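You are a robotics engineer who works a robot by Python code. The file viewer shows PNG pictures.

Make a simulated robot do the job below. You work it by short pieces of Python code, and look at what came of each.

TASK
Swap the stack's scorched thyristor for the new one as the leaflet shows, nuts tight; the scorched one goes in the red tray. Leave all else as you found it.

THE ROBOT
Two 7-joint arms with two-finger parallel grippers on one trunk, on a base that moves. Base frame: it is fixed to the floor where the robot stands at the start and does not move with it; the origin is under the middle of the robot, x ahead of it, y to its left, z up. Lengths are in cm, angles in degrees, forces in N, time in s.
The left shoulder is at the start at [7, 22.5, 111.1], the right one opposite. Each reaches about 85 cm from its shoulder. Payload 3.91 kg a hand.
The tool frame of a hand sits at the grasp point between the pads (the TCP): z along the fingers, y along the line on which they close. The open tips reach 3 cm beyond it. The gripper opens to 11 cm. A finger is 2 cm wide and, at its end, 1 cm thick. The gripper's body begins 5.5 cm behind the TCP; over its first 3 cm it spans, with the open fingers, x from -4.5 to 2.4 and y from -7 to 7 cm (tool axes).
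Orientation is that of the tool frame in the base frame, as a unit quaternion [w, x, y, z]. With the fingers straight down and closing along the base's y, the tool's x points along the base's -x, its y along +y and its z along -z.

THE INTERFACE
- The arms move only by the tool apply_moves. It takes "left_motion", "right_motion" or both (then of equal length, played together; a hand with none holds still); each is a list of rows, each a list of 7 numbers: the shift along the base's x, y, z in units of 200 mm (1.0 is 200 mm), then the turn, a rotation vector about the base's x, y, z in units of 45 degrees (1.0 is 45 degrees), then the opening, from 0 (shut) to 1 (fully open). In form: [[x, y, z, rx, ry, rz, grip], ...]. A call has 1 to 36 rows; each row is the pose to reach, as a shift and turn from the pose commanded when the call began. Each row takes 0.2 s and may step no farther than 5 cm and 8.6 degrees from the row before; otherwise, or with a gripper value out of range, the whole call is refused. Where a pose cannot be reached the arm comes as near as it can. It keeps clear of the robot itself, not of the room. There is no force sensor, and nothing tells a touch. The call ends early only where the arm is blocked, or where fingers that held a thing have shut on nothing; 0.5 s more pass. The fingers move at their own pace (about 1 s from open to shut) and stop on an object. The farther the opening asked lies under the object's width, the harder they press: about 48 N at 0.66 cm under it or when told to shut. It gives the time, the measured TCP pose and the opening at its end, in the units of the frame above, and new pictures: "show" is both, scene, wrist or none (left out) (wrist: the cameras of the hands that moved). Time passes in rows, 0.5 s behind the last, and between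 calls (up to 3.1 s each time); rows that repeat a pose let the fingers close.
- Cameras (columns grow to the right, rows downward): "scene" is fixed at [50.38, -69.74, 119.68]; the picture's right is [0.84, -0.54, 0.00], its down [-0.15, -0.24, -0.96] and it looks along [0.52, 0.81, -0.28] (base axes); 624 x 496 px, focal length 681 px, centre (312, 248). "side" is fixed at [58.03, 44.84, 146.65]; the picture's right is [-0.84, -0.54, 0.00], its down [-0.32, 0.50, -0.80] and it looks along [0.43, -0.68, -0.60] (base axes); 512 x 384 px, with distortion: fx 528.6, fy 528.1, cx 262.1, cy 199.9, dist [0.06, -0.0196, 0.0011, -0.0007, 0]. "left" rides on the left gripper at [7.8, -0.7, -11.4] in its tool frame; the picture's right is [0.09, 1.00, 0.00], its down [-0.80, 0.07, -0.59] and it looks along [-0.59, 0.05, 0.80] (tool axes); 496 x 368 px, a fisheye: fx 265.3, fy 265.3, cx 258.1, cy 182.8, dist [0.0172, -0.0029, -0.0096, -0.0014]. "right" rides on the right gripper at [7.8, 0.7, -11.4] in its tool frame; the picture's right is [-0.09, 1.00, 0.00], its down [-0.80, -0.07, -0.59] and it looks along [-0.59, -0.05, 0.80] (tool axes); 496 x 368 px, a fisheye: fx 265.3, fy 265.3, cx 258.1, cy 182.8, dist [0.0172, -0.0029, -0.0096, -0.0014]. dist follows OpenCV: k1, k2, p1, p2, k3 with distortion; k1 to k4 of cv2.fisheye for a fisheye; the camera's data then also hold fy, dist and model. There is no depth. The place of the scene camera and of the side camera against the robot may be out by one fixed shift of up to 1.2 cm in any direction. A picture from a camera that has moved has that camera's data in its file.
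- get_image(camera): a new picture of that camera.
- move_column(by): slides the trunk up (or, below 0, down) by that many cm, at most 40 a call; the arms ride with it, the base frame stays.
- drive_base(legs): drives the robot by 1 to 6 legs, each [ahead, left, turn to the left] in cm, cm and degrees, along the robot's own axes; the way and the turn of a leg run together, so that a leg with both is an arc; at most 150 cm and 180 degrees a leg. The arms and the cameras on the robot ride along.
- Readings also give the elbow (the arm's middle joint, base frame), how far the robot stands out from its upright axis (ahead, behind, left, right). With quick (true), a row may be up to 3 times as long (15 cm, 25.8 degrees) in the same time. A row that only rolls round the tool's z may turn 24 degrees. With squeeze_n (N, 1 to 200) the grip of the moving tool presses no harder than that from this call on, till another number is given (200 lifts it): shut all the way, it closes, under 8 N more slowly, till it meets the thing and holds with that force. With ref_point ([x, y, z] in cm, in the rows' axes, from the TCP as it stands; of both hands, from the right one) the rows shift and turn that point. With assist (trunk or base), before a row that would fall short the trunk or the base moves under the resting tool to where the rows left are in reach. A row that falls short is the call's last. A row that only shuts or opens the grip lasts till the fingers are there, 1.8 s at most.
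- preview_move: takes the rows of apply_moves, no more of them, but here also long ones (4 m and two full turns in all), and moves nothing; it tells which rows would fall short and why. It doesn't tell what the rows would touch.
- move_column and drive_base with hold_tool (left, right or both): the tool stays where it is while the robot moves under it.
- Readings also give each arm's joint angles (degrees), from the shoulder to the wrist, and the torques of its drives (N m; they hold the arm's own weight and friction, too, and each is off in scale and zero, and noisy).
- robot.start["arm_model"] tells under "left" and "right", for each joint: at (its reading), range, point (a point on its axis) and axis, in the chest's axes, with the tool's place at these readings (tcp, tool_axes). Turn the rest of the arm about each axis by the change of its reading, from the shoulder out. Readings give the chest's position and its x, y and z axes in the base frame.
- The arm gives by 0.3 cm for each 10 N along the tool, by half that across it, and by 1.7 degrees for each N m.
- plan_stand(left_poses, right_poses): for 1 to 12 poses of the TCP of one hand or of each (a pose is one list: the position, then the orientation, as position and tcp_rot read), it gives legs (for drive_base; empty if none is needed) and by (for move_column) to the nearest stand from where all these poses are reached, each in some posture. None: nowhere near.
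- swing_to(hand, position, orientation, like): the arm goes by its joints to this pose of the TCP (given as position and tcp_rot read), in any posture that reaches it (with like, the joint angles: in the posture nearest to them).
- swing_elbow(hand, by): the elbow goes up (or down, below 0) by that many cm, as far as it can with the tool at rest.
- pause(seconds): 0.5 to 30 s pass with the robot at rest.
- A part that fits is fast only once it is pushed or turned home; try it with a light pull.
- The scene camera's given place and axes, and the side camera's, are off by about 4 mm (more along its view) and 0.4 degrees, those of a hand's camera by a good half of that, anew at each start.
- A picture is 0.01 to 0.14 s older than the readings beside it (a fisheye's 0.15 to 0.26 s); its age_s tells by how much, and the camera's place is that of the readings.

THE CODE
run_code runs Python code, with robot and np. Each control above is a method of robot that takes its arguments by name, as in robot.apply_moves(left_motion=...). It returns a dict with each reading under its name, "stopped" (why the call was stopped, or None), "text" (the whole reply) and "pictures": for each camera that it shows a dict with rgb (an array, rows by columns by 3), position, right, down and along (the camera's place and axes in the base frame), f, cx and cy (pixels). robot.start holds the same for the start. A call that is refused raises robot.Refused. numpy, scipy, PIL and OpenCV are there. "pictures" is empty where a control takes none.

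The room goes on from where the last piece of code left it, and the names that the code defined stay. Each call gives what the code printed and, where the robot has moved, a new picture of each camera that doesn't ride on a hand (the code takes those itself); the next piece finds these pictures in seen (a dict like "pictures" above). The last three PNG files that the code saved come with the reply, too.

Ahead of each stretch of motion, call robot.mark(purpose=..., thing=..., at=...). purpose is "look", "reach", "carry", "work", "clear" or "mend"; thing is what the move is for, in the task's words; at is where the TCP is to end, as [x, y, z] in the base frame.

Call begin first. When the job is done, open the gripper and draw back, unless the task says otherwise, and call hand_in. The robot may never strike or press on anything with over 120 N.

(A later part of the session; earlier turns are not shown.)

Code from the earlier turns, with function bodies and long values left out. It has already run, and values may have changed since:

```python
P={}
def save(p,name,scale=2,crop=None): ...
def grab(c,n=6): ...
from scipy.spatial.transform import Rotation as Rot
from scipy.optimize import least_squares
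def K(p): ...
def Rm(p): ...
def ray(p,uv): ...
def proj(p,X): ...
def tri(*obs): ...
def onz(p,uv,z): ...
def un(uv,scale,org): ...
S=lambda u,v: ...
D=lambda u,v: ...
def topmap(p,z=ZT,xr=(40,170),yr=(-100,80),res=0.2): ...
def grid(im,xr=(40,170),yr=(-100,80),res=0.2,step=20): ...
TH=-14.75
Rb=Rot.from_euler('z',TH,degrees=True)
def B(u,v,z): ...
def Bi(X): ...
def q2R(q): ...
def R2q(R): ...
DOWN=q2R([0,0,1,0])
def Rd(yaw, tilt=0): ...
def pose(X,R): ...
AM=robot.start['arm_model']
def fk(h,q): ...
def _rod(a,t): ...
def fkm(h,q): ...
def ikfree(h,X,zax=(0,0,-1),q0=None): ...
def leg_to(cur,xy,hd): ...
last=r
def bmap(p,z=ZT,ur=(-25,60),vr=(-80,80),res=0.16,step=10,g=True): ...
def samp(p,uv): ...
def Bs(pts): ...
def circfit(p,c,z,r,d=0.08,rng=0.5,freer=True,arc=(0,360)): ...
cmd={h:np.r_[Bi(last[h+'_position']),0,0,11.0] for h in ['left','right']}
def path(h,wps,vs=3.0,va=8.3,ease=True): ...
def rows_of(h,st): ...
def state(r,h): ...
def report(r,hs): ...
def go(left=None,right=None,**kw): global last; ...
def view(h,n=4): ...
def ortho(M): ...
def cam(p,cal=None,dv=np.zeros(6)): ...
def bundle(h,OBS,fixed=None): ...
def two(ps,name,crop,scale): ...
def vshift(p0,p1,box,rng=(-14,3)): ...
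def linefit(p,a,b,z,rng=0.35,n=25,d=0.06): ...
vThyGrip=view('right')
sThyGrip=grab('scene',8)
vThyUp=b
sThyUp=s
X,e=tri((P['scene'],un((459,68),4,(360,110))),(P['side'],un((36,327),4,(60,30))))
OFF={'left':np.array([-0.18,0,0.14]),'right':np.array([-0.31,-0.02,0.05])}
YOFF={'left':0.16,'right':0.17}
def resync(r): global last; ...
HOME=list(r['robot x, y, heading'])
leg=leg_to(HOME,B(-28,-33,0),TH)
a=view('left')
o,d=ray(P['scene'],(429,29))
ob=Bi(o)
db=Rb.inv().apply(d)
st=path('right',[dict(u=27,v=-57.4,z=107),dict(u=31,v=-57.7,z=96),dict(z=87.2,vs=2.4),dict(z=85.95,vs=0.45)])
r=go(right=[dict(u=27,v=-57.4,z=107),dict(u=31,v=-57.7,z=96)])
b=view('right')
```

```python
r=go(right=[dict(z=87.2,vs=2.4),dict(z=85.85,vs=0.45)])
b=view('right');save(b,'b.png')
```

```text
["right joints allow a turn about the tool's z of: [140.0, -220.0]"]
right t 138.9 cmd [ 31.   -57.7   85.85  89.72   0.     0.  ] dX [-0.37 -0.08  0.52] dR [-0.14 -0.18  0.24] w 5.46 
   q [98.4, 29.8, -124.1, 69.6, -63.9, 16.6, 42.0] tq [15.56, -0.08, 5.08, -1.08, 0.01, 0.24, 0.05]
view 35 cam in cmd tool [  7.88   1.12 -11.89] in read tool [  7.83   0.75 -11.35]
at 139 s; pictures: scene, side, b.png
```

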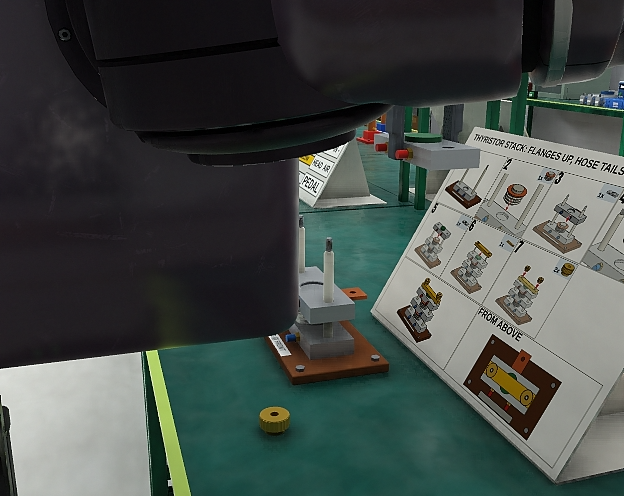

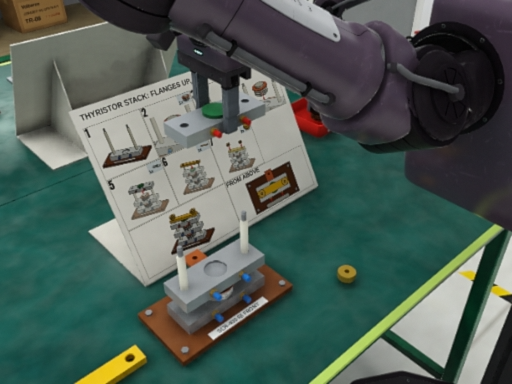

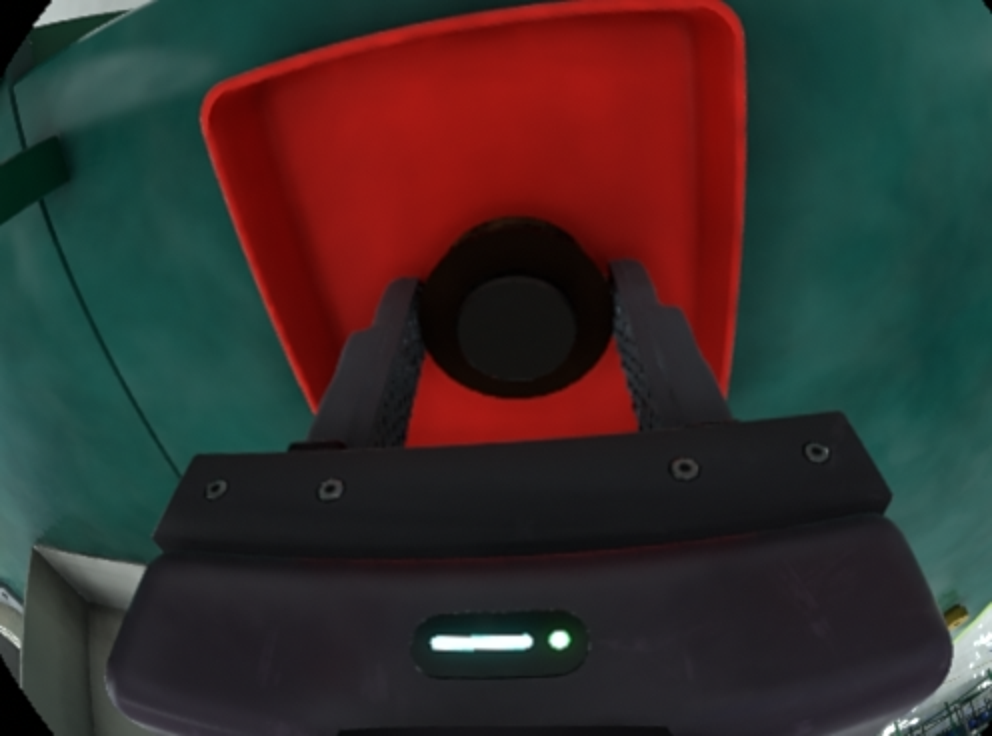

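```python
robot.mark(purpose='clear',thing='scorched thyristor',at=[float(a) for a in B(32,-52,97)])
r=go(right=[dict(g=7.2),dict(z=91,vs=2.6),dict(u=32,v=-52,z=97,g=8)])
b=view('right');save(b,'b.png');save(bmap(cam(b),84.2,(15,55),(-70,-25),0.05,5),'c.png',1)
def iknear(h,X,R,q0):
    rg=np.array(AM[h]['range']);q0=np.array(q0,float)
    def f(q):
        x,Rq,_=fkm(h,q);return np.r_[x-X,30*Rot.from_matrix(ortho(Rq)@R.T).as_rotvec(),0.004*(q-q0)*[1,1,1,1,1,1,0]]
    s=least_squares(f,np.clip(q0,rg[:,0]+.5,rg[:,1]-.5),bounds=(rg[:,0],rg[:,1]),max_nfev=100)
    return s.x,np.linalg.norm(s.fun[:6]),fkm(h,s.x)[2]
leaf=np.array([[10.8+t*15,v,81.9+t*26.5] for t in np.linspace(0,1,20) for v in np.linspace(-35.8,6.5,22)])
for bu,bv,hd in [(-28,-33.2,25),(-28,-33.2,35),(-28,-33.2,45),(-28,-36,35),(-28,-36,45)]:
    Rz=Rot.from_euler('z',hd,degrees=True);o=np.array([bu,bv,121.1])
    for t in [(32,-52,97),(40,-36.5,95),(40,-36.5,85.7)]:
        q,e,pts=iknear('right',Rz.inv().apply(np.array(t)-o),(Rot.from_euler('z',90-hd,degrees=True)*DOWN).as_matrix(),r['right_joint angles'])
        pts=Rz.apply(pts)+o;seg=np.vstack([np.linspace(pts[3],pts[4],15),np.linspace(pts[4],pts[5],4)])
        print(bv,hd,t,q.round(0),round(e,2),'el',pts[3].round(0),'w',pts[4].round(0),'clear',np.linalg.norm(seg[:,None]-leaf[None],axis=2).min().round(1))
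```

```text
["right joints allow a turn about the tool's z of: [130.0, -230.0]"]
right t 141.0 cmd [ 32.   -52.    97.    89.72   0.     8.  ] dX [-0.42  0.1   0.12] dR [-0.27  0.21  0.17] w 7.99 
   q [109.1, 23.5, -120.6, 70.2, -74.5, 23.9, 45.6] tq [19.96, -0.07, 5.64, -3.17, -0.05, 0.12, -0.02]
view 36 cam in cmd tool [  7.69   1.02 -11.6 ] in read tool [  7.84   0.67 -11.44]
-33.2 25 (32, -52, 97) [ 120.   67. -126.   92.  -82.   11.   48.] 0.0 el [ 10. -70. 127.] w [ 31. -51. 123.] clear 18.9
-33.2 25 (40, -36.5, 95) [ 106.   32. -125.   60.  -73.   25.   53.] 0.0 el [ 17. -53. 127.] w [ 38. -35. 121.] clear 15.3
-33.2 25 (40, -36.5, 85.7) [  95.   30. -126.   56.  -64.   22.   54.] 0.0 el [ 17. -52. 122.] w [ 38. -35. 112.] clear 9.7
-33.2 35 (32, -52, 97) [ 142.   80. -147.   95.  -84.    7.   46.] 2.1 el [ 11. -69. 125.] w [ 33. -50. 122.] clear 18.0
-33.2 35 (40, -36.5, 95) [ 112.   51. -127.   73.  -75.   19.   55.] 0.0 el [ 19. -55. 128.] w [ 38. -35. 121.] clear 15.3
-33.2 35 (40, -36.5, 85.7) [ 100.   49. -128.   69.  -63.   17.   57.] 0.0 el [ 20. -54. 124.] w [ 38. -35. 112.] clear 10.9
-33.2 45 (32, -52, 97) [ 56. 108. -62. 104. -84.   8.  44.] 0.01 el [  9. -69. 126.] w [ 31. -51. 123.] clear 18.9
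-33.2 45 (40, -36.5, 95) [ 118.   70. -127.   81.  -81.   11.   53.] 0.0 el [ 20. -56. 125.] w [ 39. -36. 121.] clear 15.3
-33.2 45 (40, -36.5, 85.7) [ 106.   68. -131.   78.  -65.   11.   56.] 0.0 el [ 21. -55. 123.] w [ 39. -36. 112.] clear 11.7
-36 35 (32, -52, 97) [ 143.   78. -147.   98.  -84.    8.   50.] 0.53 el [ 12. -71. 126.] w [ 31. -51. 123.] clear 18.7
-36 35 (40, -36.5, 95) [ 110.   47. -127.   71.  -74.   20.   57.] 0.0 el [ 19. -56. 128.] w [ 38. -35. 121.] clear 15.3
-36 35 (40, -36.5, 85.7) [  99.   45. -127.   67.  -63.   18.   59.] 0.0 el [ 20. -54. 123.] w [ 38. -35. 112.] clear 10.9
-36 45 (32, -52, 97) [ 49. 105. -54. 105. -84.   8.  48.] 0.02 el [ 11. -71. 126.] w [ 31. -51. 123.] clear 18.9
-36 45 (40, -36.5, 95) [ 117.   66. -128.   80.  -79.   13.   56.] 0.0 el [ 20. -57. 126.] w [ 39. -36. 121.] clear 15.3
-36 45 (40, -36.5, 85.7) [ 104.   63. -131.   77.  -64.   13.   59.] 0.0 el [ 21. -55. 124.] w [ 39. -36. 112.] clear 11.7
at 141 s; pictures: scene, side, b.png, c.png
```

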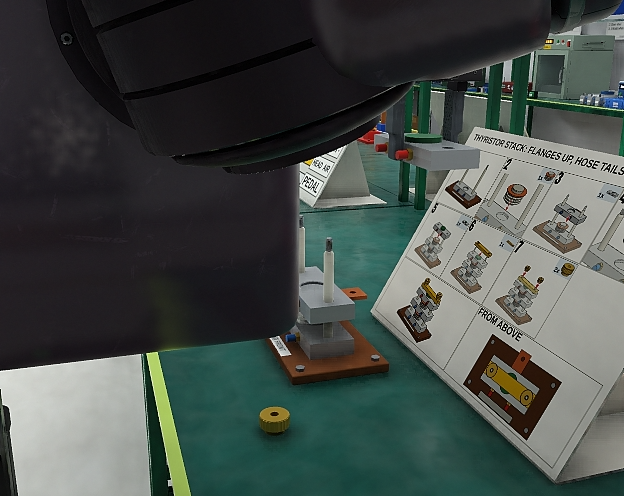

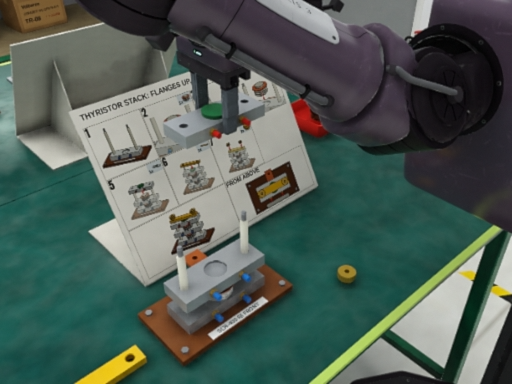

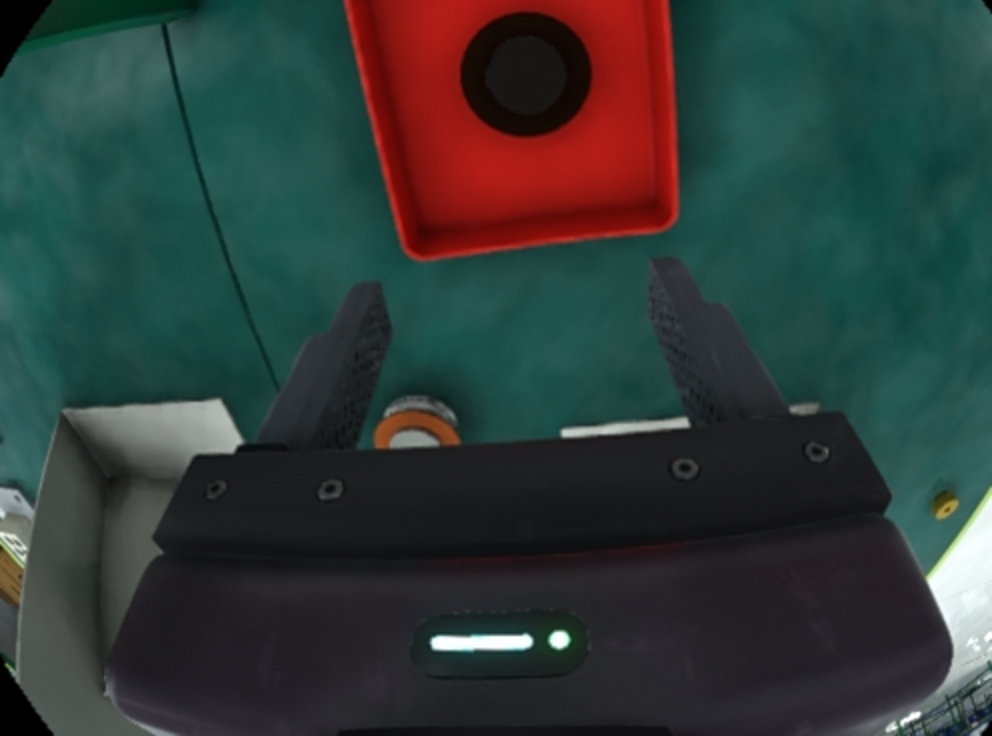

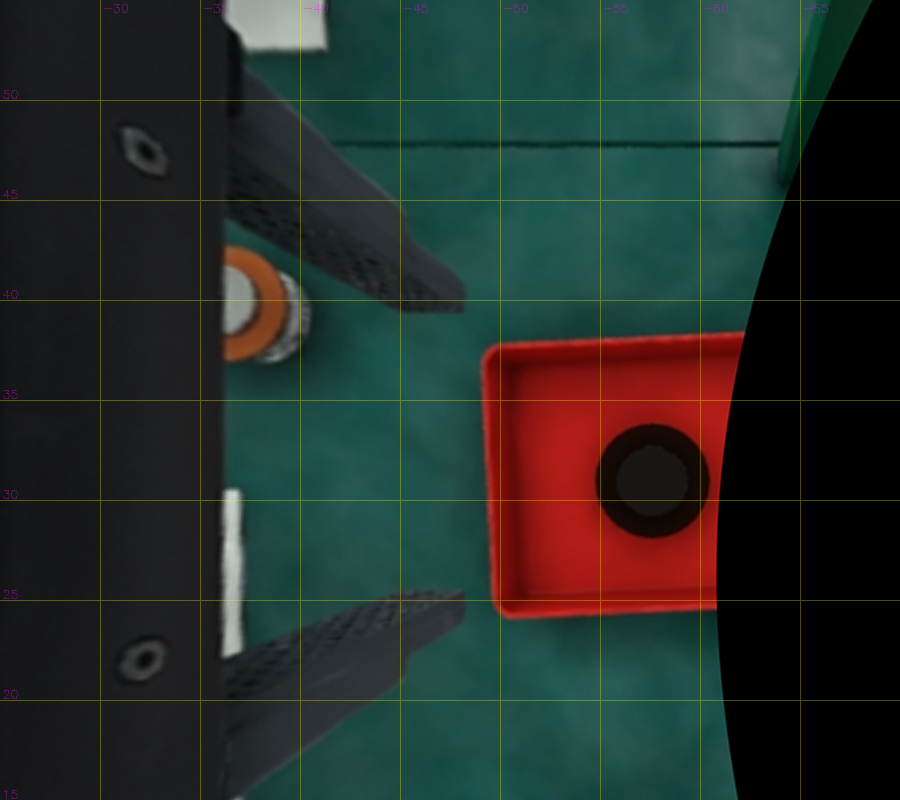

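```python
robot.mark(purpose='reach',thing='new thyristor',at=[float(a) for a in B(39.8,-36.6,85.8)])
r=robot.drive_base(legs=[[0,0,28]],hold_tool='right');print(r['text']);resync(r)
wp=[dict(u=37.5,v=-45,z=94.5,yaw=90),dict(u=39.8,v=-36.6,z=92,g=8.2)]
print(robot.preview_move(right_motion=rows_of('right',path('right',wp+[dict(z=85.8)])))['text'])
```

```text
time: 145.7
left_position: [90.88, 6.9, 110.07]
left_tcp_rot: [0.0, 0.623, 0.782, 0.0]
left_grip_width: 5.56
left_joint angles: [150.7, 53.3, -128.1, 125.8, -82.7, 34.4, 62.4]
left_joint torques: [10.38, -5.65, 6.69, -4.46, -0.01, -0.03, 0.12]
left_elbow: [65.69, 23.25, 137.27]
right_position: [112.37, -58.59, 97.23]
right_tcp_rot: [-0.001, -0.608, 0.794, 0.0]
right_grip_width: 7.99
right_joint angles: [128.8, 74.3, -132.0, 97.5, -84.4, 9.1, 48.4]
right_joint torques: [10.47, -6.71, 7.27, -1.28, -0.17, 0.1, -0.05]
right_elbow: [86.08, -71.37, 126.13]
trunk travel left (down, up): [-70.7, 23.3]
robot x, y, heading: [59.26, -25.31, 13.4]
stands out: [49.7, 26.5, 53.1, 57.9]
chest position: [59.97, -25.18, 121.16]
chest axes: [[0.9728, 0.2318, -0.0036], [-0.2318, 0.9728, 0.0006], [0.0036, 0.0003, 1.0]]
left [ -5.55   5.88 109.93 -62.5    0.     0.  ] [ 0.    0.   28.19] 5.56
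right [ 32.03 -51.96  97.18  89.47   0.     8.  ] [-0.09  0.07 -0.08] 7.99
base [-28.11 -33.32   0.  ] 28.15 None chest 121.16
every row is in reach
at 146 s; pictures: scene, side
```

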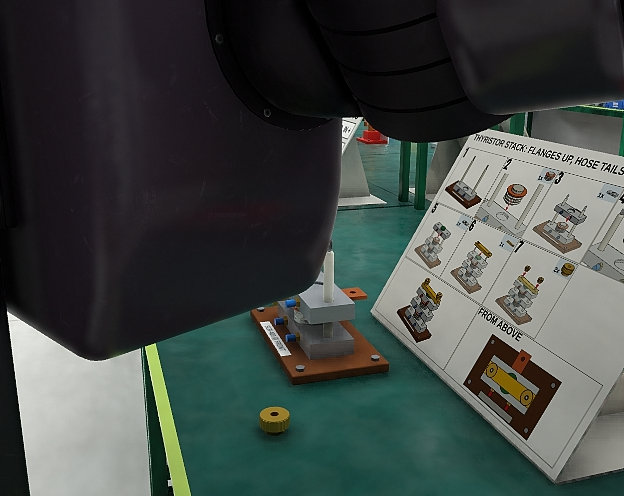

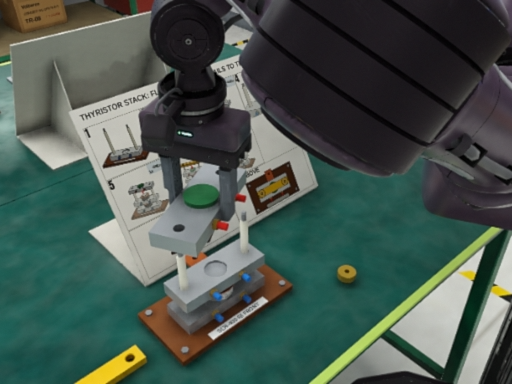

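```python
r=go(right=wp);print(Bi(r['right_elbow']))
def armpts(r,h):
    pts=fkm(h,r[h+'_joint angles'])[2];return np.array([Bi(x) for x in pts@np.array(r['chest axes'])+r['chest position']])
print(armpts(r,'right'))
```

```text
["right joints allow a turn about the tool's z of: [120.0, -240.0]"]
right t 147.8 cmd [ 39.8 -36.6  92.   90.    0.    8.2] dX [-0.61 -0.05 -0.08] dR [-0.16 -0.02  0.12] w 7.99 
   q [106.8, 41.2, -126.9, 70.9, -69.4, 20.0, 57.4] tq [18.48, -1.33, 6.13, -2.53, -0.02, -0.04, 0.05]
[ 17.69 -55.01 126.58]
[[-14.41 -43.38 121.28]
 [-11.11 -49.56 121.29]
 [ -2.59 -51.72 123.25]
 [ 17.9  -55.07 126.96]
 [ 36.75 -35.44 118.27]
 [ 38.93 -36.83 111.23]
 [ 38.95 -36.82 105.73]]
at 148 s; pictures: scene, side
```

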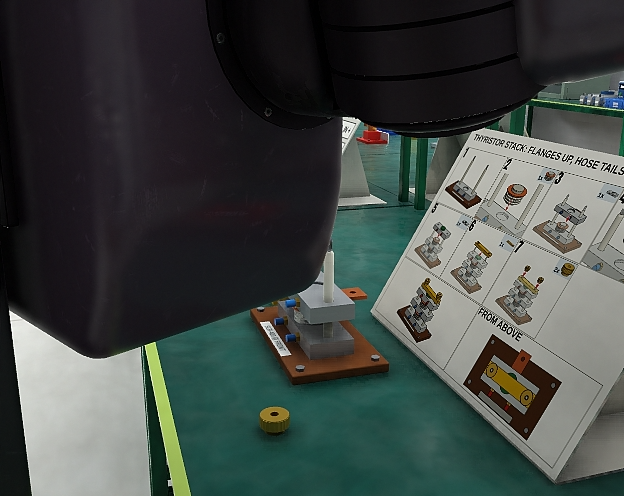

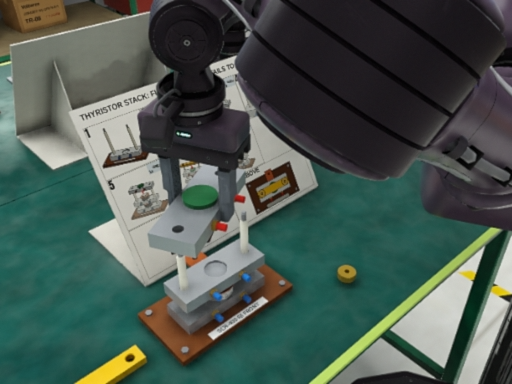

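```python
b=view('right',8);p=cam(b)
for z in (84.0,84.3,84.6): print(z,circfit(p,(39.8,-36.6),z,2.8,rng=0.6))
save(b,'b.png');save(bmap(p,84.3,(34,46),(-44,-30),0.02,1),'c.png',1)
ca=np.array(last['chest axes']);cp=np.array(last['chest position'])
q,e,pts=iknear('right',ca@(B(39.5,-36.6,85.8)-cp),ca@Rd(90).as_matrix(),last['right_joint angles'])
pts=np.array([Bi(x) for x in pts@ca+cp]);print(q,pts)
for seg in (np.linspace(pts[3],pts[4],15),np.linspace(pts[3],pts[5],15),np.linspace(pts[4],pts[5],5)): print(np.linalg.norm(seg[:,None]-leaf[None],axis=2).min())
```

```text
view 37 cam in cmd tool [  7.83   1.03 -11.31] in read tool [  7.81   0.42 -11.37]
84.0 [ 39.89 -36.48   2.95  14.36]
84.3 [ 39.88 -36.51   2.86  15.18]
84.6 [ 39.86 -36.63   2.82  15.28]
[  98.39   38.27 -127.63   65.18  -62.52   19.13   57.56] [[-14.41 -43.38 121.28]
 [-11.11 -49.56 121.29]
 [ -2.31 -51.16 122.32]
 [ 18.63 -53.3  123.65]
 [ 37.43 -35.28 111.88]
 [ 39.5  -36.61 104.8 ]
 [ 39.5  -36.6   99.3 ]]
10.248522703958523
9.699910085647934
12.15109258635275
at 148 s; pictures: b.png, c.png
```

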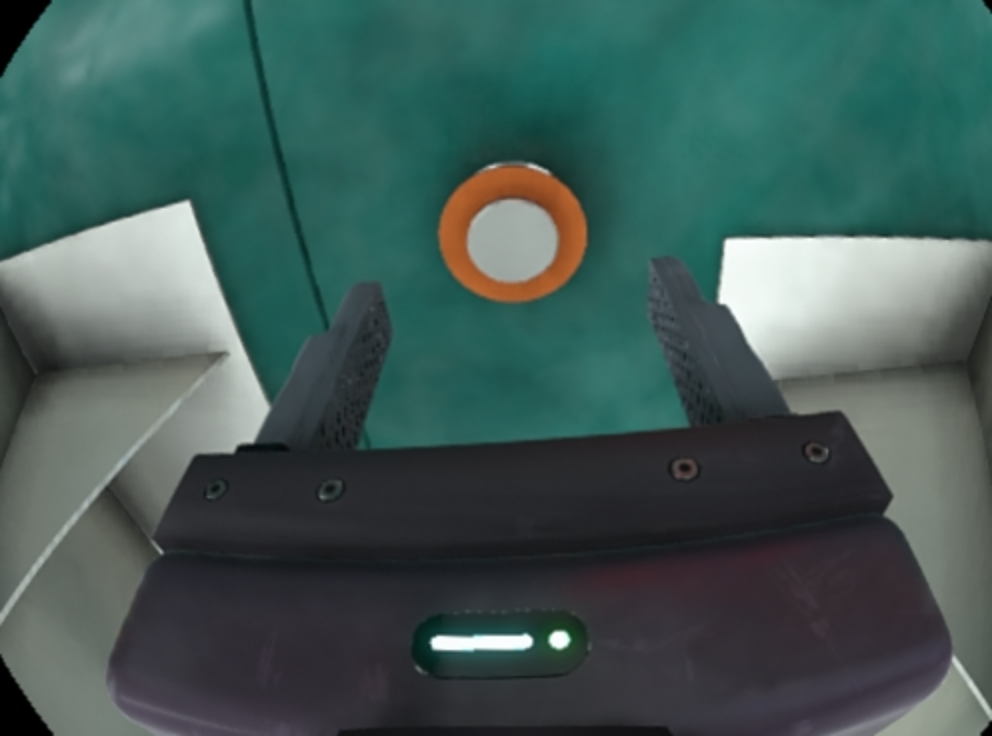

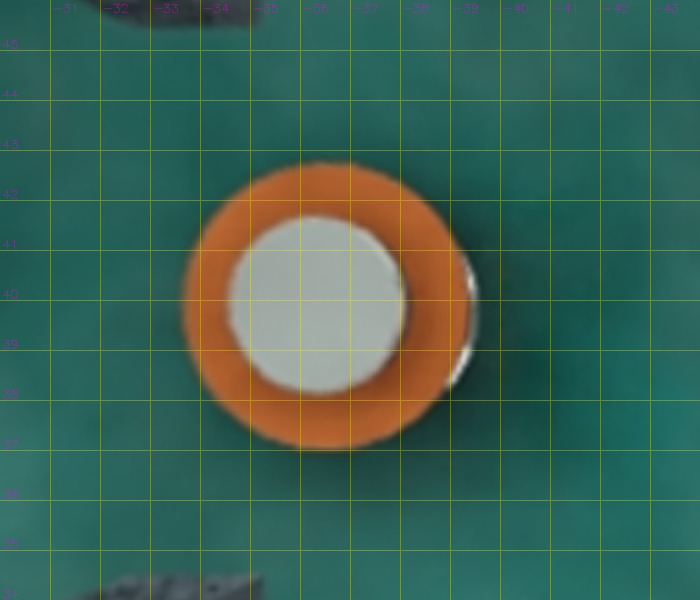

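```python
r=go(right=[dict(u=39.87,v=-36.63,z=86.05,vs=1.6),dict(g=0)])
vNewGrip=view('right');print(Bi(r['right_elbow']))
def inhand(q,dz,rad,rng=0.3):
    c=q['cmd'];f=circfit(cam(q),c[:2],c[2]+dz,rad,rng=rng);return f-[c[0],c[1],0,0]
for q in (vThyGrip,vThyUp,vNewGrip): print(inhand(q,-1.45,2.8),inhand(q,-0.9,1.72))
two([vThyUp,vNewGrip],'a.png',(160,50,360,230),3)
```

```text
["right joints allow a turn about the tool's z of: [130.0, -240.0]"]
right t 150.6 cmd [ 39.87 -36.63  86.05  90.     0.     0.  ] dX [-0.35 -0.04 -0.07] dR [-0.11  0.23  0.21] w 5.47 
   q [97.9, 40.1, -124.3, 66.5, -65.0, 16.8, 56.4] tq [18.48, -0.73, 5.63, -2.45, -0.12, 0.05, -0.01]
view 38 cam in cmd tool [  7.94   1.06 -11.44] in read tool [  7.92   0.79 -11.49]
[ 18.53 -54.2  123.31]
[-0.04  0.12  2.82 12.74] [-0.04  0.1   1.7   5.83]
[-0.05  0.11  2.82 12.13] [-0.04  0.09  1.71  6.11]
[-0.05 -0.    2.82 13.84] [-0.04 -0.03  1.68 16.98]
at 151 s; pictures: scene, side, a.png
```

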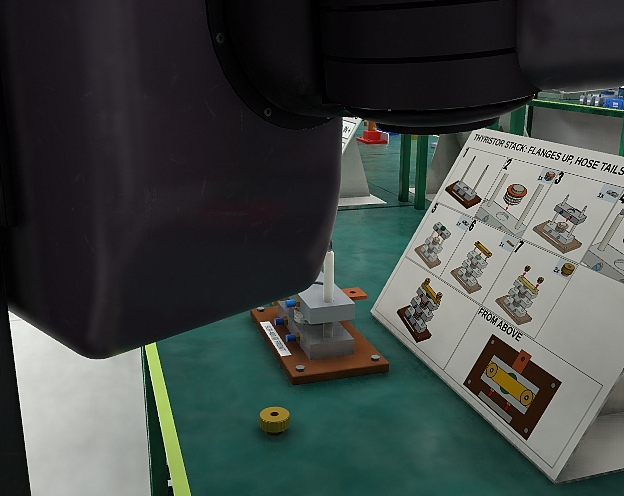

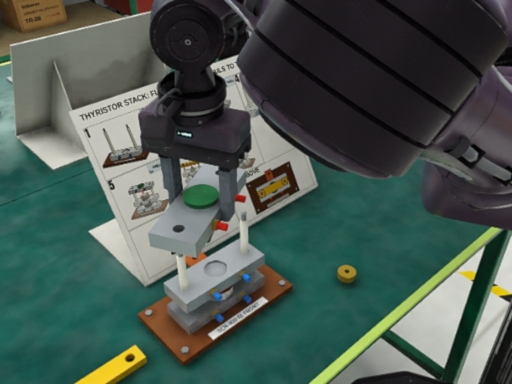

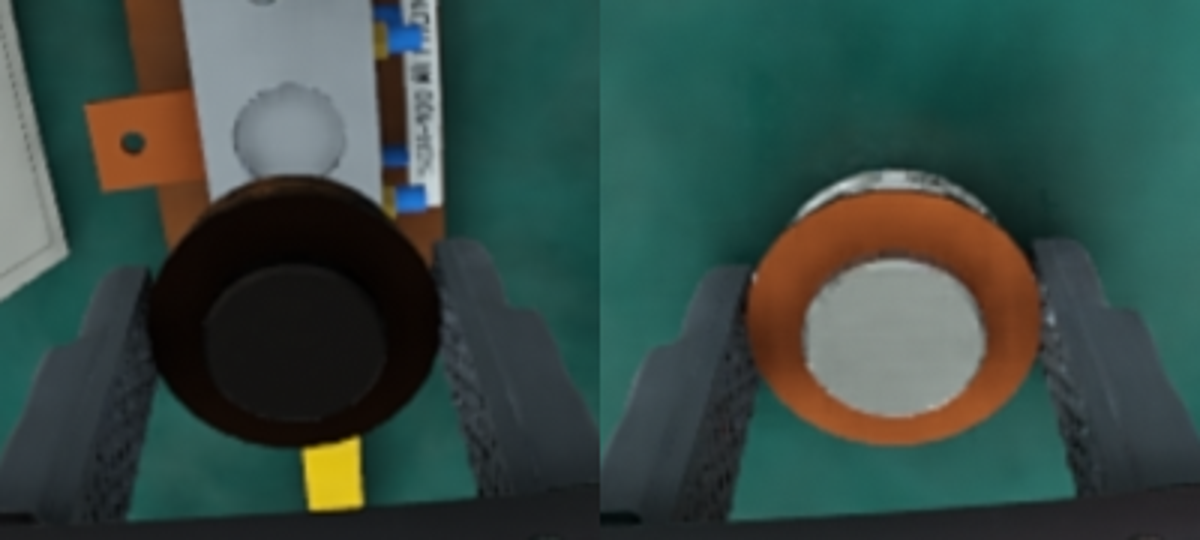

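```python
robot.mark(purpose='carry',thing='new thyristor',at=[float(a) for a in B(0.3,0.3,93.2)])
wp=[dict(z=88,vs=1),dict(u=38,v=-40,z=94,yaw=94),dict(u=34.5,v=-44,z=105,yaw=106),dict(u=30,v=-44,z=114,yaw=117.5)]
t=robot.preview_move(right_motion=rows_of('right',path('right',wp)))['text'];print(t)
assert t.startswith('every')
r=go(right=wp)
assert r['right_grip_width']>5
leg=leg_to(r['robot x, y, heading'],B(-50,-2,0),TH);print(leg)
r=robot.drive_base(legs=[leg]);resync(r)
```

```text
right hand would fall short: row 14 (row 14: joint 3, 5 at its end (1 is at the shoulder); short by 2.6 cm and 3.0 degrees; another posture of the arm reaches the last pose; with assist the robot looks for a place from which the rows are in reach)
Traceback (most recent call last):
  File "code49", line 5, in <module>
    assert t.startswith('every')
           ~~~~~~~~~~~~^^^^^^^^^
AssertionError
at 151 s; pictures: scene, side
```

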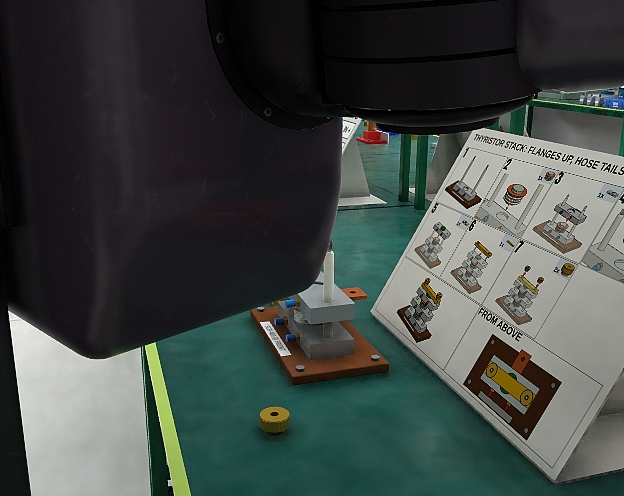

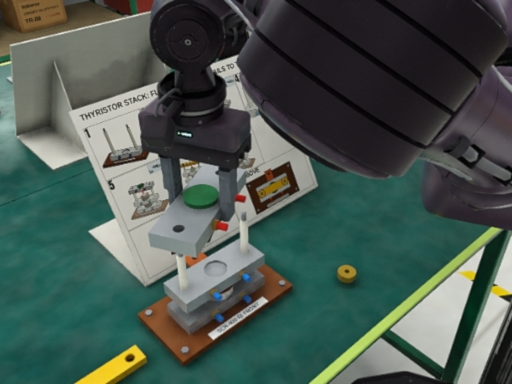

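```python
wp=[dict(z=88,vs=1),dict(u=38.5,v=-38,z=94,yaw=94),dict(u=37,v=-39,z=105,yaw=106),dict(u=33.5,v=-38,z=114.5,yaw=117.5)]
t=robot.preview_move(right_motion=rows_of('right',path('right',wp)))['text'];print(t)
assert t.startswith('every')
# path of the hand during the arc
leg=leg_to(last['robot x, y, heading'],B(-50,-2,0),TH)
pos=np.array([-28.1,-33.3]);hd=28.1;R2=lambda a:Rot.from_euler('z',a,degrees=True).as_matrix()[:2,:2]
rel=R2(-hd)@(np.array([33.5,-38])-pos)
for i in range(20):
    pos=pos+R2(hd+leg[2]/40)@np.array(leg[:2])/20;hd+=leg[2]/20
    if i%3==1: print(pos,pos+R2(hd)@rel)
r=go(right=wp)
assert r['right_grip_width']>5
leg=leg_to(r['robot x, y, heading'],B(-50,-2,0),TH);print(leg)
r=robot.drive_base(legs=[leg]);resync(r)
```

```text
every row is in reach
[-30.95 -30.7 ] [ 30.35 -38.42]
[-34.97 -26.54] [ 25.59 -38.75]
[-38.68 -22.09] [ 20.82 -38.73]
[-42.05 -17.39] [ 16.06 -38.36]
[-45.06 -12.44] [ 11.34 -37.64]
[-47.71  -7.29] [  6.69 -36.57]
[-49.96  -1.96] [  2.13 -35.17]
["right joints allow a turn about the tool's z of: [140.0, -200.0]"]
right t 153.8 cmd [ 33.5 -38.  114.5 117.5   0.    0. ] dX [-0.4   0.05 -0.05] dR [-0.06  0.15  0.16] w 5.47 
   q [145.8, 37.6, -142.5, 85.5, -83.0, 41.7, 30.9] tq [15.45, -4.54, 6.08, -4.95, -0.06, -0.05, 0.04]
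[-13.754618305087368, 36.06079353911572, -28.15]
left [-11.49  21.85 110.01 -90.94   0.     0.  ] [ -0.11   0.05 -28.28] 5.56
right [  2.   -35.14 114.51  89.31   0.     0.  ] [  0.11  -0.05 -28.02] 5.47
base [-50.09  -2.4    0.  ] -0.15000000000000036 None chest 121.11
at 157 s; pictures: scene, side
```

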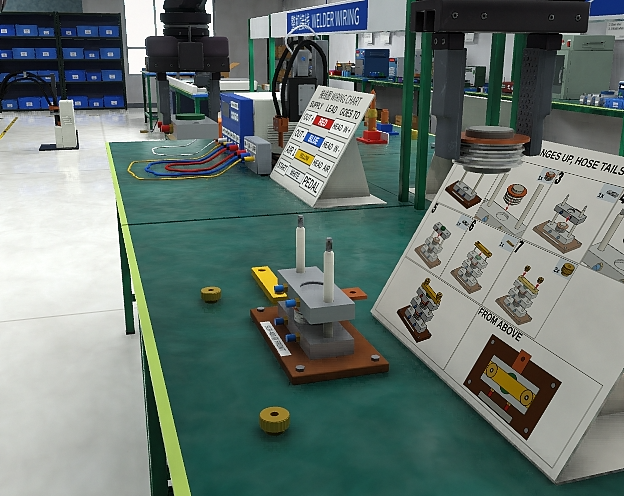

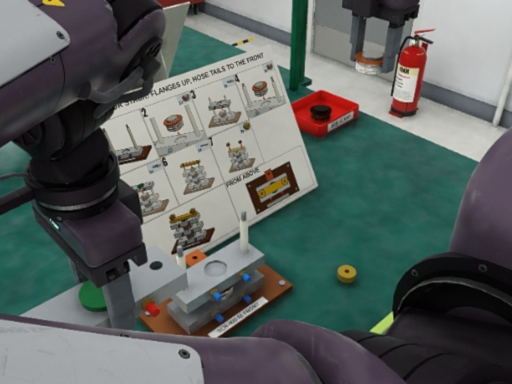

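```python
r=go(right=[dict(u=0.6,v=-8,z=106.5,yaw=89.5,vs=3.5),dict(u=0.32,v=-1.5,z=104.2,vs=2.5),dict(v=0.28,z=103,vs=1.2)])
```

```text
["right joints allow a turn about the tool's z of: [100.0, -280.0]"]
right t 160.4 cmd [  0.32   0.28 103.    89.5    0.     0.  ] dX [-0.24 -0.04  0.12] dR [ 0.16  0.02 -0.02] w 5.47 
   q [121.0, 2.5, -116.3, 83.4, -68.9, 33.4, 80.4] tq [17.76, 4.23, 6.09, -4.36, -0.13, 0.11, -0.02]
at 160 s; pictures: scene, side
```

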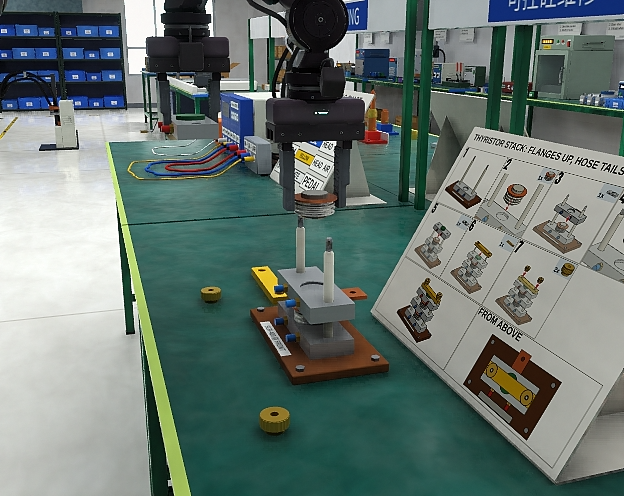

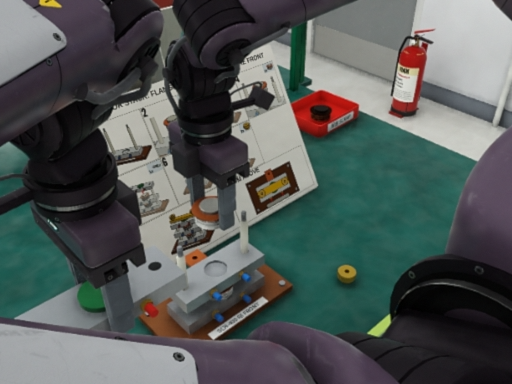

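```python
b=view('right',8);s=grab('scene',8)
def midfit(q):
    p=cam(q);out=[]
    for e in [((3.1,-6.8),(3.1,-1.6)),((-2.5,-6.9),(-2.5,-4.8)),((-2,-7.25),(2.6,-7.25))]:
        x,y=linefit(p,*e,89.6,rng=0.45);out+=[x,y]
    print(*out,'seat',circfit(p,(0.3,0.3),89.6,1.8,rng=0.4,arc=(160,380)),'rod',circfit(p,(0.3,-5.5),97.5,0.4,rng=0.3,d=0.05))
midfit(vThyUp);midfit(b)
print(inhand(b,-1.45,2.8),inhand(b,-0.9,1.72))
two([vThyUp,b],'a.png',(160,0,360,230),3);two([sThyUp,s],'s.png',(275,175,355,305),7)
```

```text
view 39 cam in cmd tool [  7.91   0.95 -11.45] in read tool [  7.83   0.71 -11.35]
[ 3.22 -6.8 ] [ 3.23 -1.6 ] [-2.49 -6.9 ] [-2.46 -4.8 ] [-2.   -7.28] [ 2.6 -7.3] seat [0.4  0.32 1.84 8.71] rod [ 0.32 -5.62  0.43 11.89]
[ 3.24 -6.8 ] [ 3.22 -1.6 ] [-2.51 -6.9 ] [-2.48 -4.8 ] [-2.   -7.35] [ 2.6  -7.33] seat [0.36 0.31 1.85 8.56] rod [ 0.31 -5.68  0.39 11.65]
[-0.06 -0.01  2.82 12.22] [-0.05 -0.03  1.68 14.8 ]
at 160 s; pictures: a.png, s.png
```

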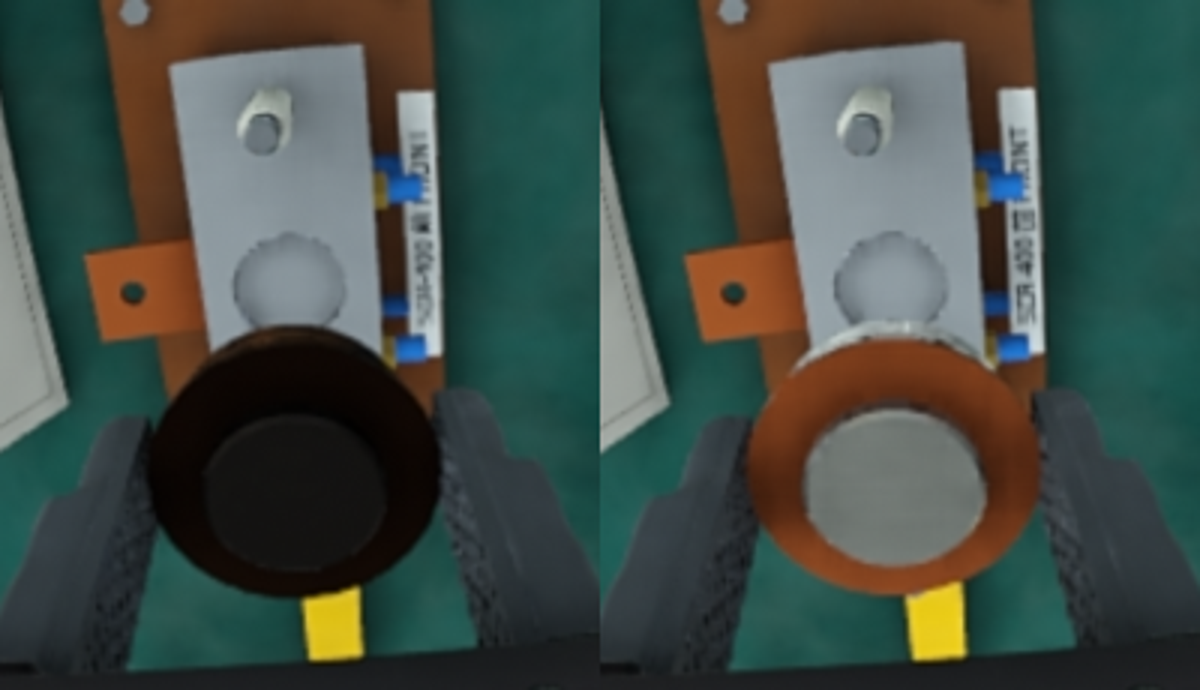

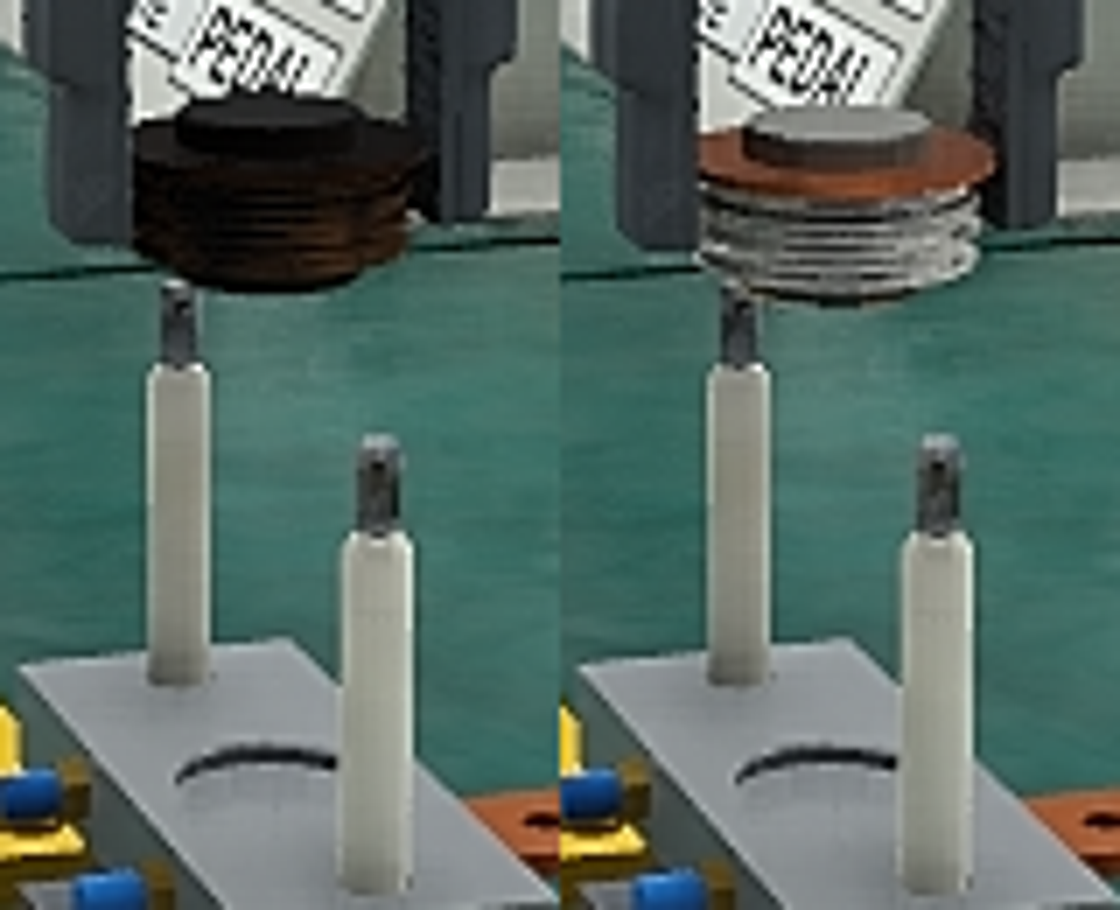

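```python
r=go(right=[dict(u=0.26,v=0.33,z=95.4,vs=2),dict(z=94.1,vs=0.7)])
```

```text
["right joints allow a turn about the tool's z of: [100.0, -270.0]"]
right t 162.0 cmd [ 0.26  0.33 94.1  89.5   0.    0.  ] dX [-0.38 -0.24  0.02] dR [ 0.16  0.02 -0.02] w 5.47 
   q [111.5, 1.5, -120.5, 83.5, -62.3, 24.5, 82.8] tq [18.1, 3.3, 6.29, -3.35, -0.03, 0.02, 0.05]
at 162 s; pictures: scene, side
```

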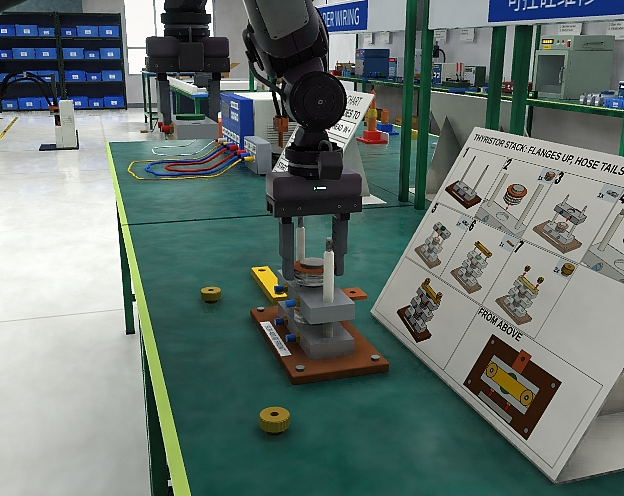

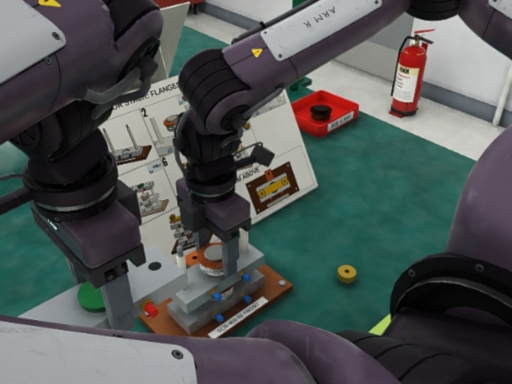

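```python
b=view('right',8);s=grab('scene',8)
def midfit2(q):
    p=cam(q);out=[]
    for e in [((3.1,-6.8),(3.1,-2)),((-2.5,-6.9),(-2.5,-5.2)),((-2,-7.25),(2.6,-7.25))]:
        x,y=linefit(p,*e,89.6,rng=0.35);out+=[x,y]
    print(*out,'rod',circfit(p,(0.3,-5.5),97.5,0.4,rng=0.2,d=0.04),'thy',inhand(q,-0.9,1.72)[:2]+q['cmd'][:2])
midfit2(vThyGrip);midfit2(b)
two([vThyGrip,b],'a.png',(160,0,360,230),3)
save(np.vstack([q['rgb'][245:305,270:360] for q in (sThyGrip,s)]),'s.png',10)
```

```text
view 40 cam in cmd tool [  8.05   0.93 -11.48] in read tool [  7.78   0.55 -11.48]
[ 3.18 -6.8 ] [ 3.19 -2.  ] [-2.54 -6.9 ] [-2.54 -5.2 ] [-2.   -7.24] [ 2.6  -7.23] rod [ 0.24 -5.77  0.4  10.37] thy [0.28 0.38]
[ 3.2 -6.8] [ 3.17 -2.  ] [-2.49 -6.9 ] [-2.51 -5.2 ] [-2.   -7.16] [ 2.6 -7.1] rod [ 0.27 -5.58  0.41  9.78] thy [0.21 0.3 ]
at 162 s; pictures: a.png, s.png
```

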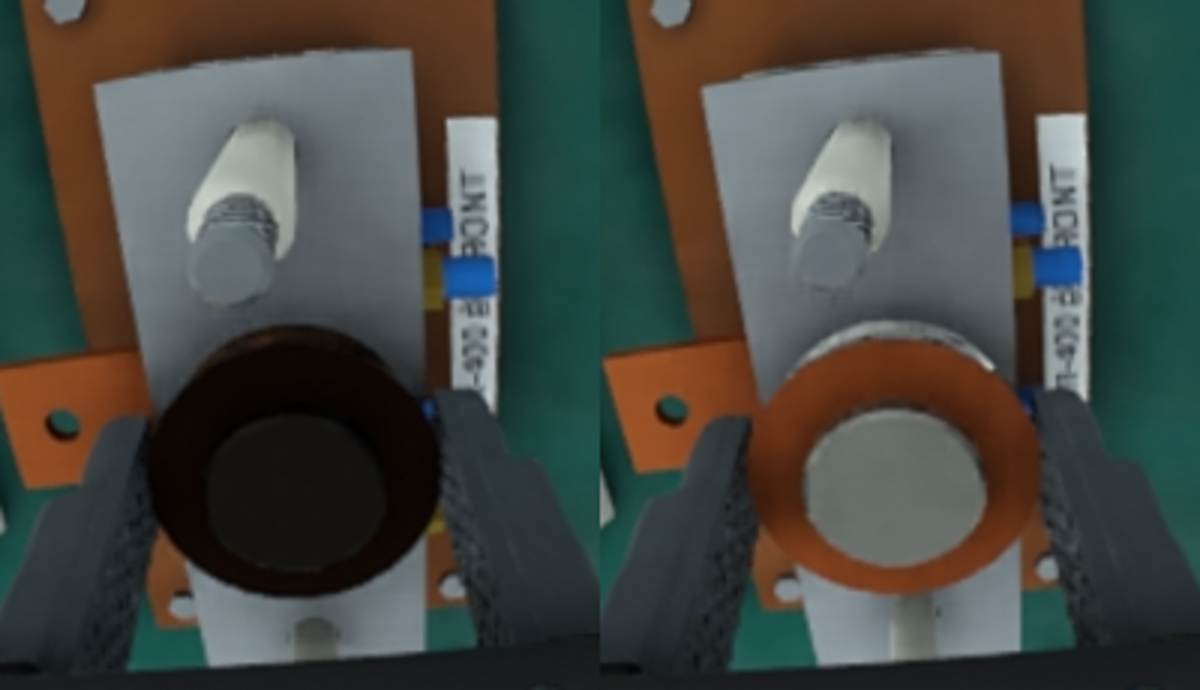

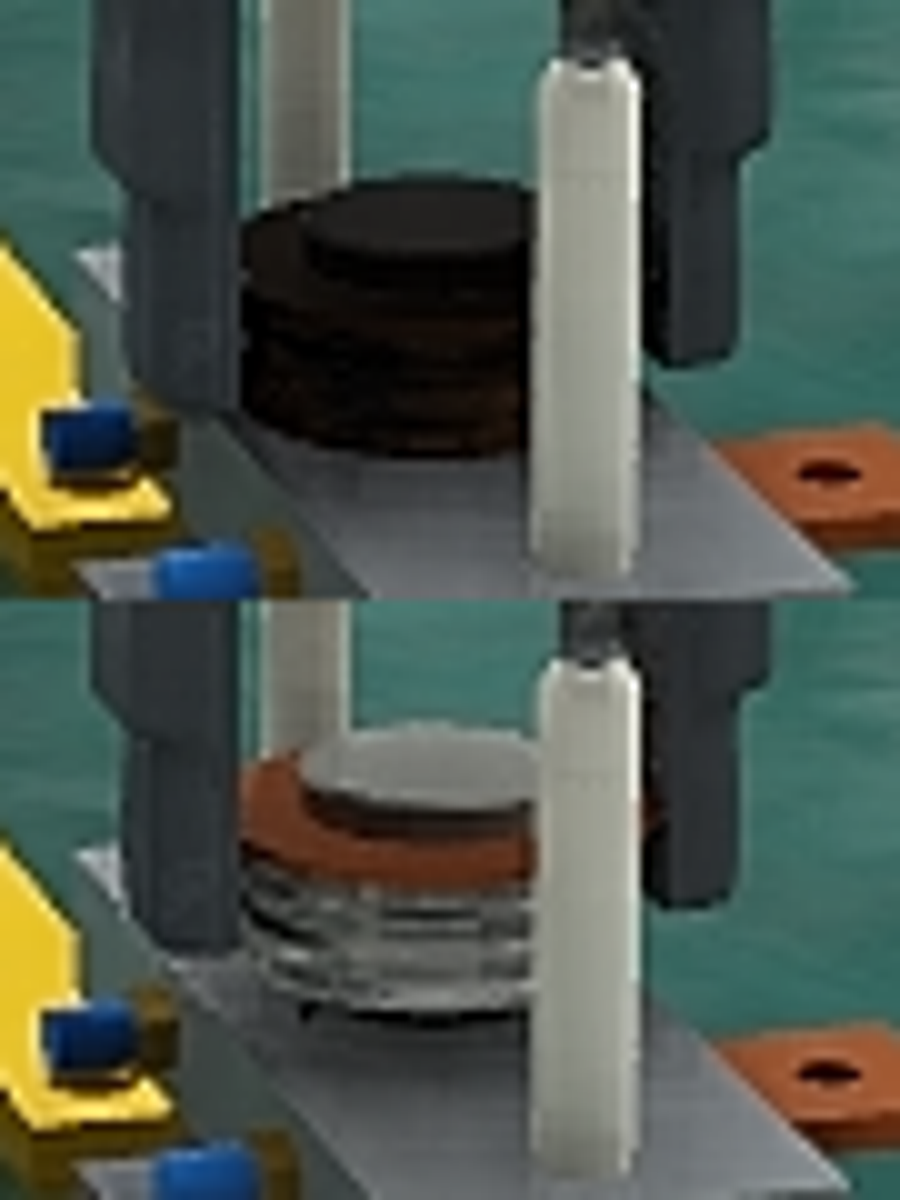

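```python
r=go(right=[dict(u=0.35,v=0.51,z=93.95),dict(z=93.15,vs=0.3)])
```

```text
["right joints allow a turn about the tool's z of: [100.0, -270.0]"]
right t 163.0 cmd [ 0.35  0.51 93.15 89.5   0.    0.  ] dX [-0.31 -0.13  0.15] dR [-0.07 -0.09 -0.02] w 5.47 
   q [110.5, 0.7, -120.9, 82.3, -62.0, 24.0, 82.6] tq [15.07, 2.44, 5.66, -2.42, 0.14, 0.19, 0.06]
at 163 s; pictures: scene, side
```

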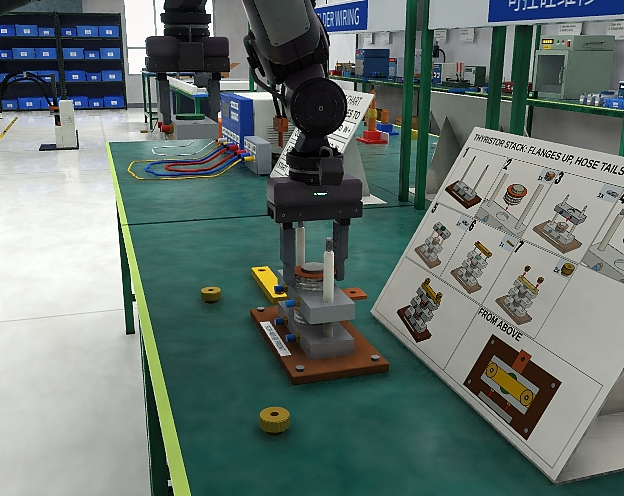

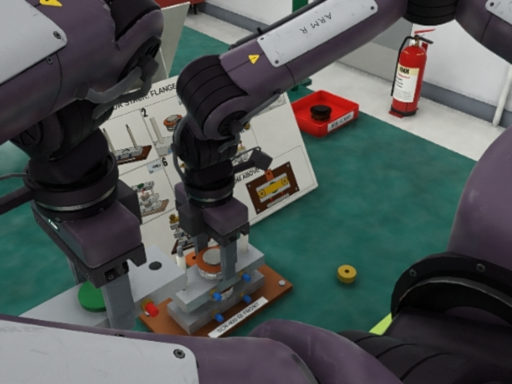

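```python
b=view('right',8);s=grab('scene',8)
midfit2(vThyGrip);midfit2(b)
two([vThyGrip,b],'a.png',(160,0,360,230),3)
two([sThyGrip,s],'s.png',(285,245,345,305),10)
```

```text
view 41 cam in cmd tool [  7.94   0.99 -11.68] in read tool [  7.82   0.66 -11.52]
[ 3.18 -6.8 ] [ 3.19 -2.  ] [-2.54 -6.9 ] [-2.54 -5.2 ] [-2.   -7.24] [ 2.6  -7.23] rod [ 0.24 -5.77  0.4  10.37] thy [0.28 0.38]
[ 3.13 -6.8 ] [ 3.1 -2. ] [-2.51 -6.9 ] [-2.51 -5.2 ] [-2.   -7.05] [ 2.6  -7.01] rod [ 0.23 -5.56  0.41 10.28] thy [0.3  0.48]
at 163 s; pictures: a.png, s.png
```

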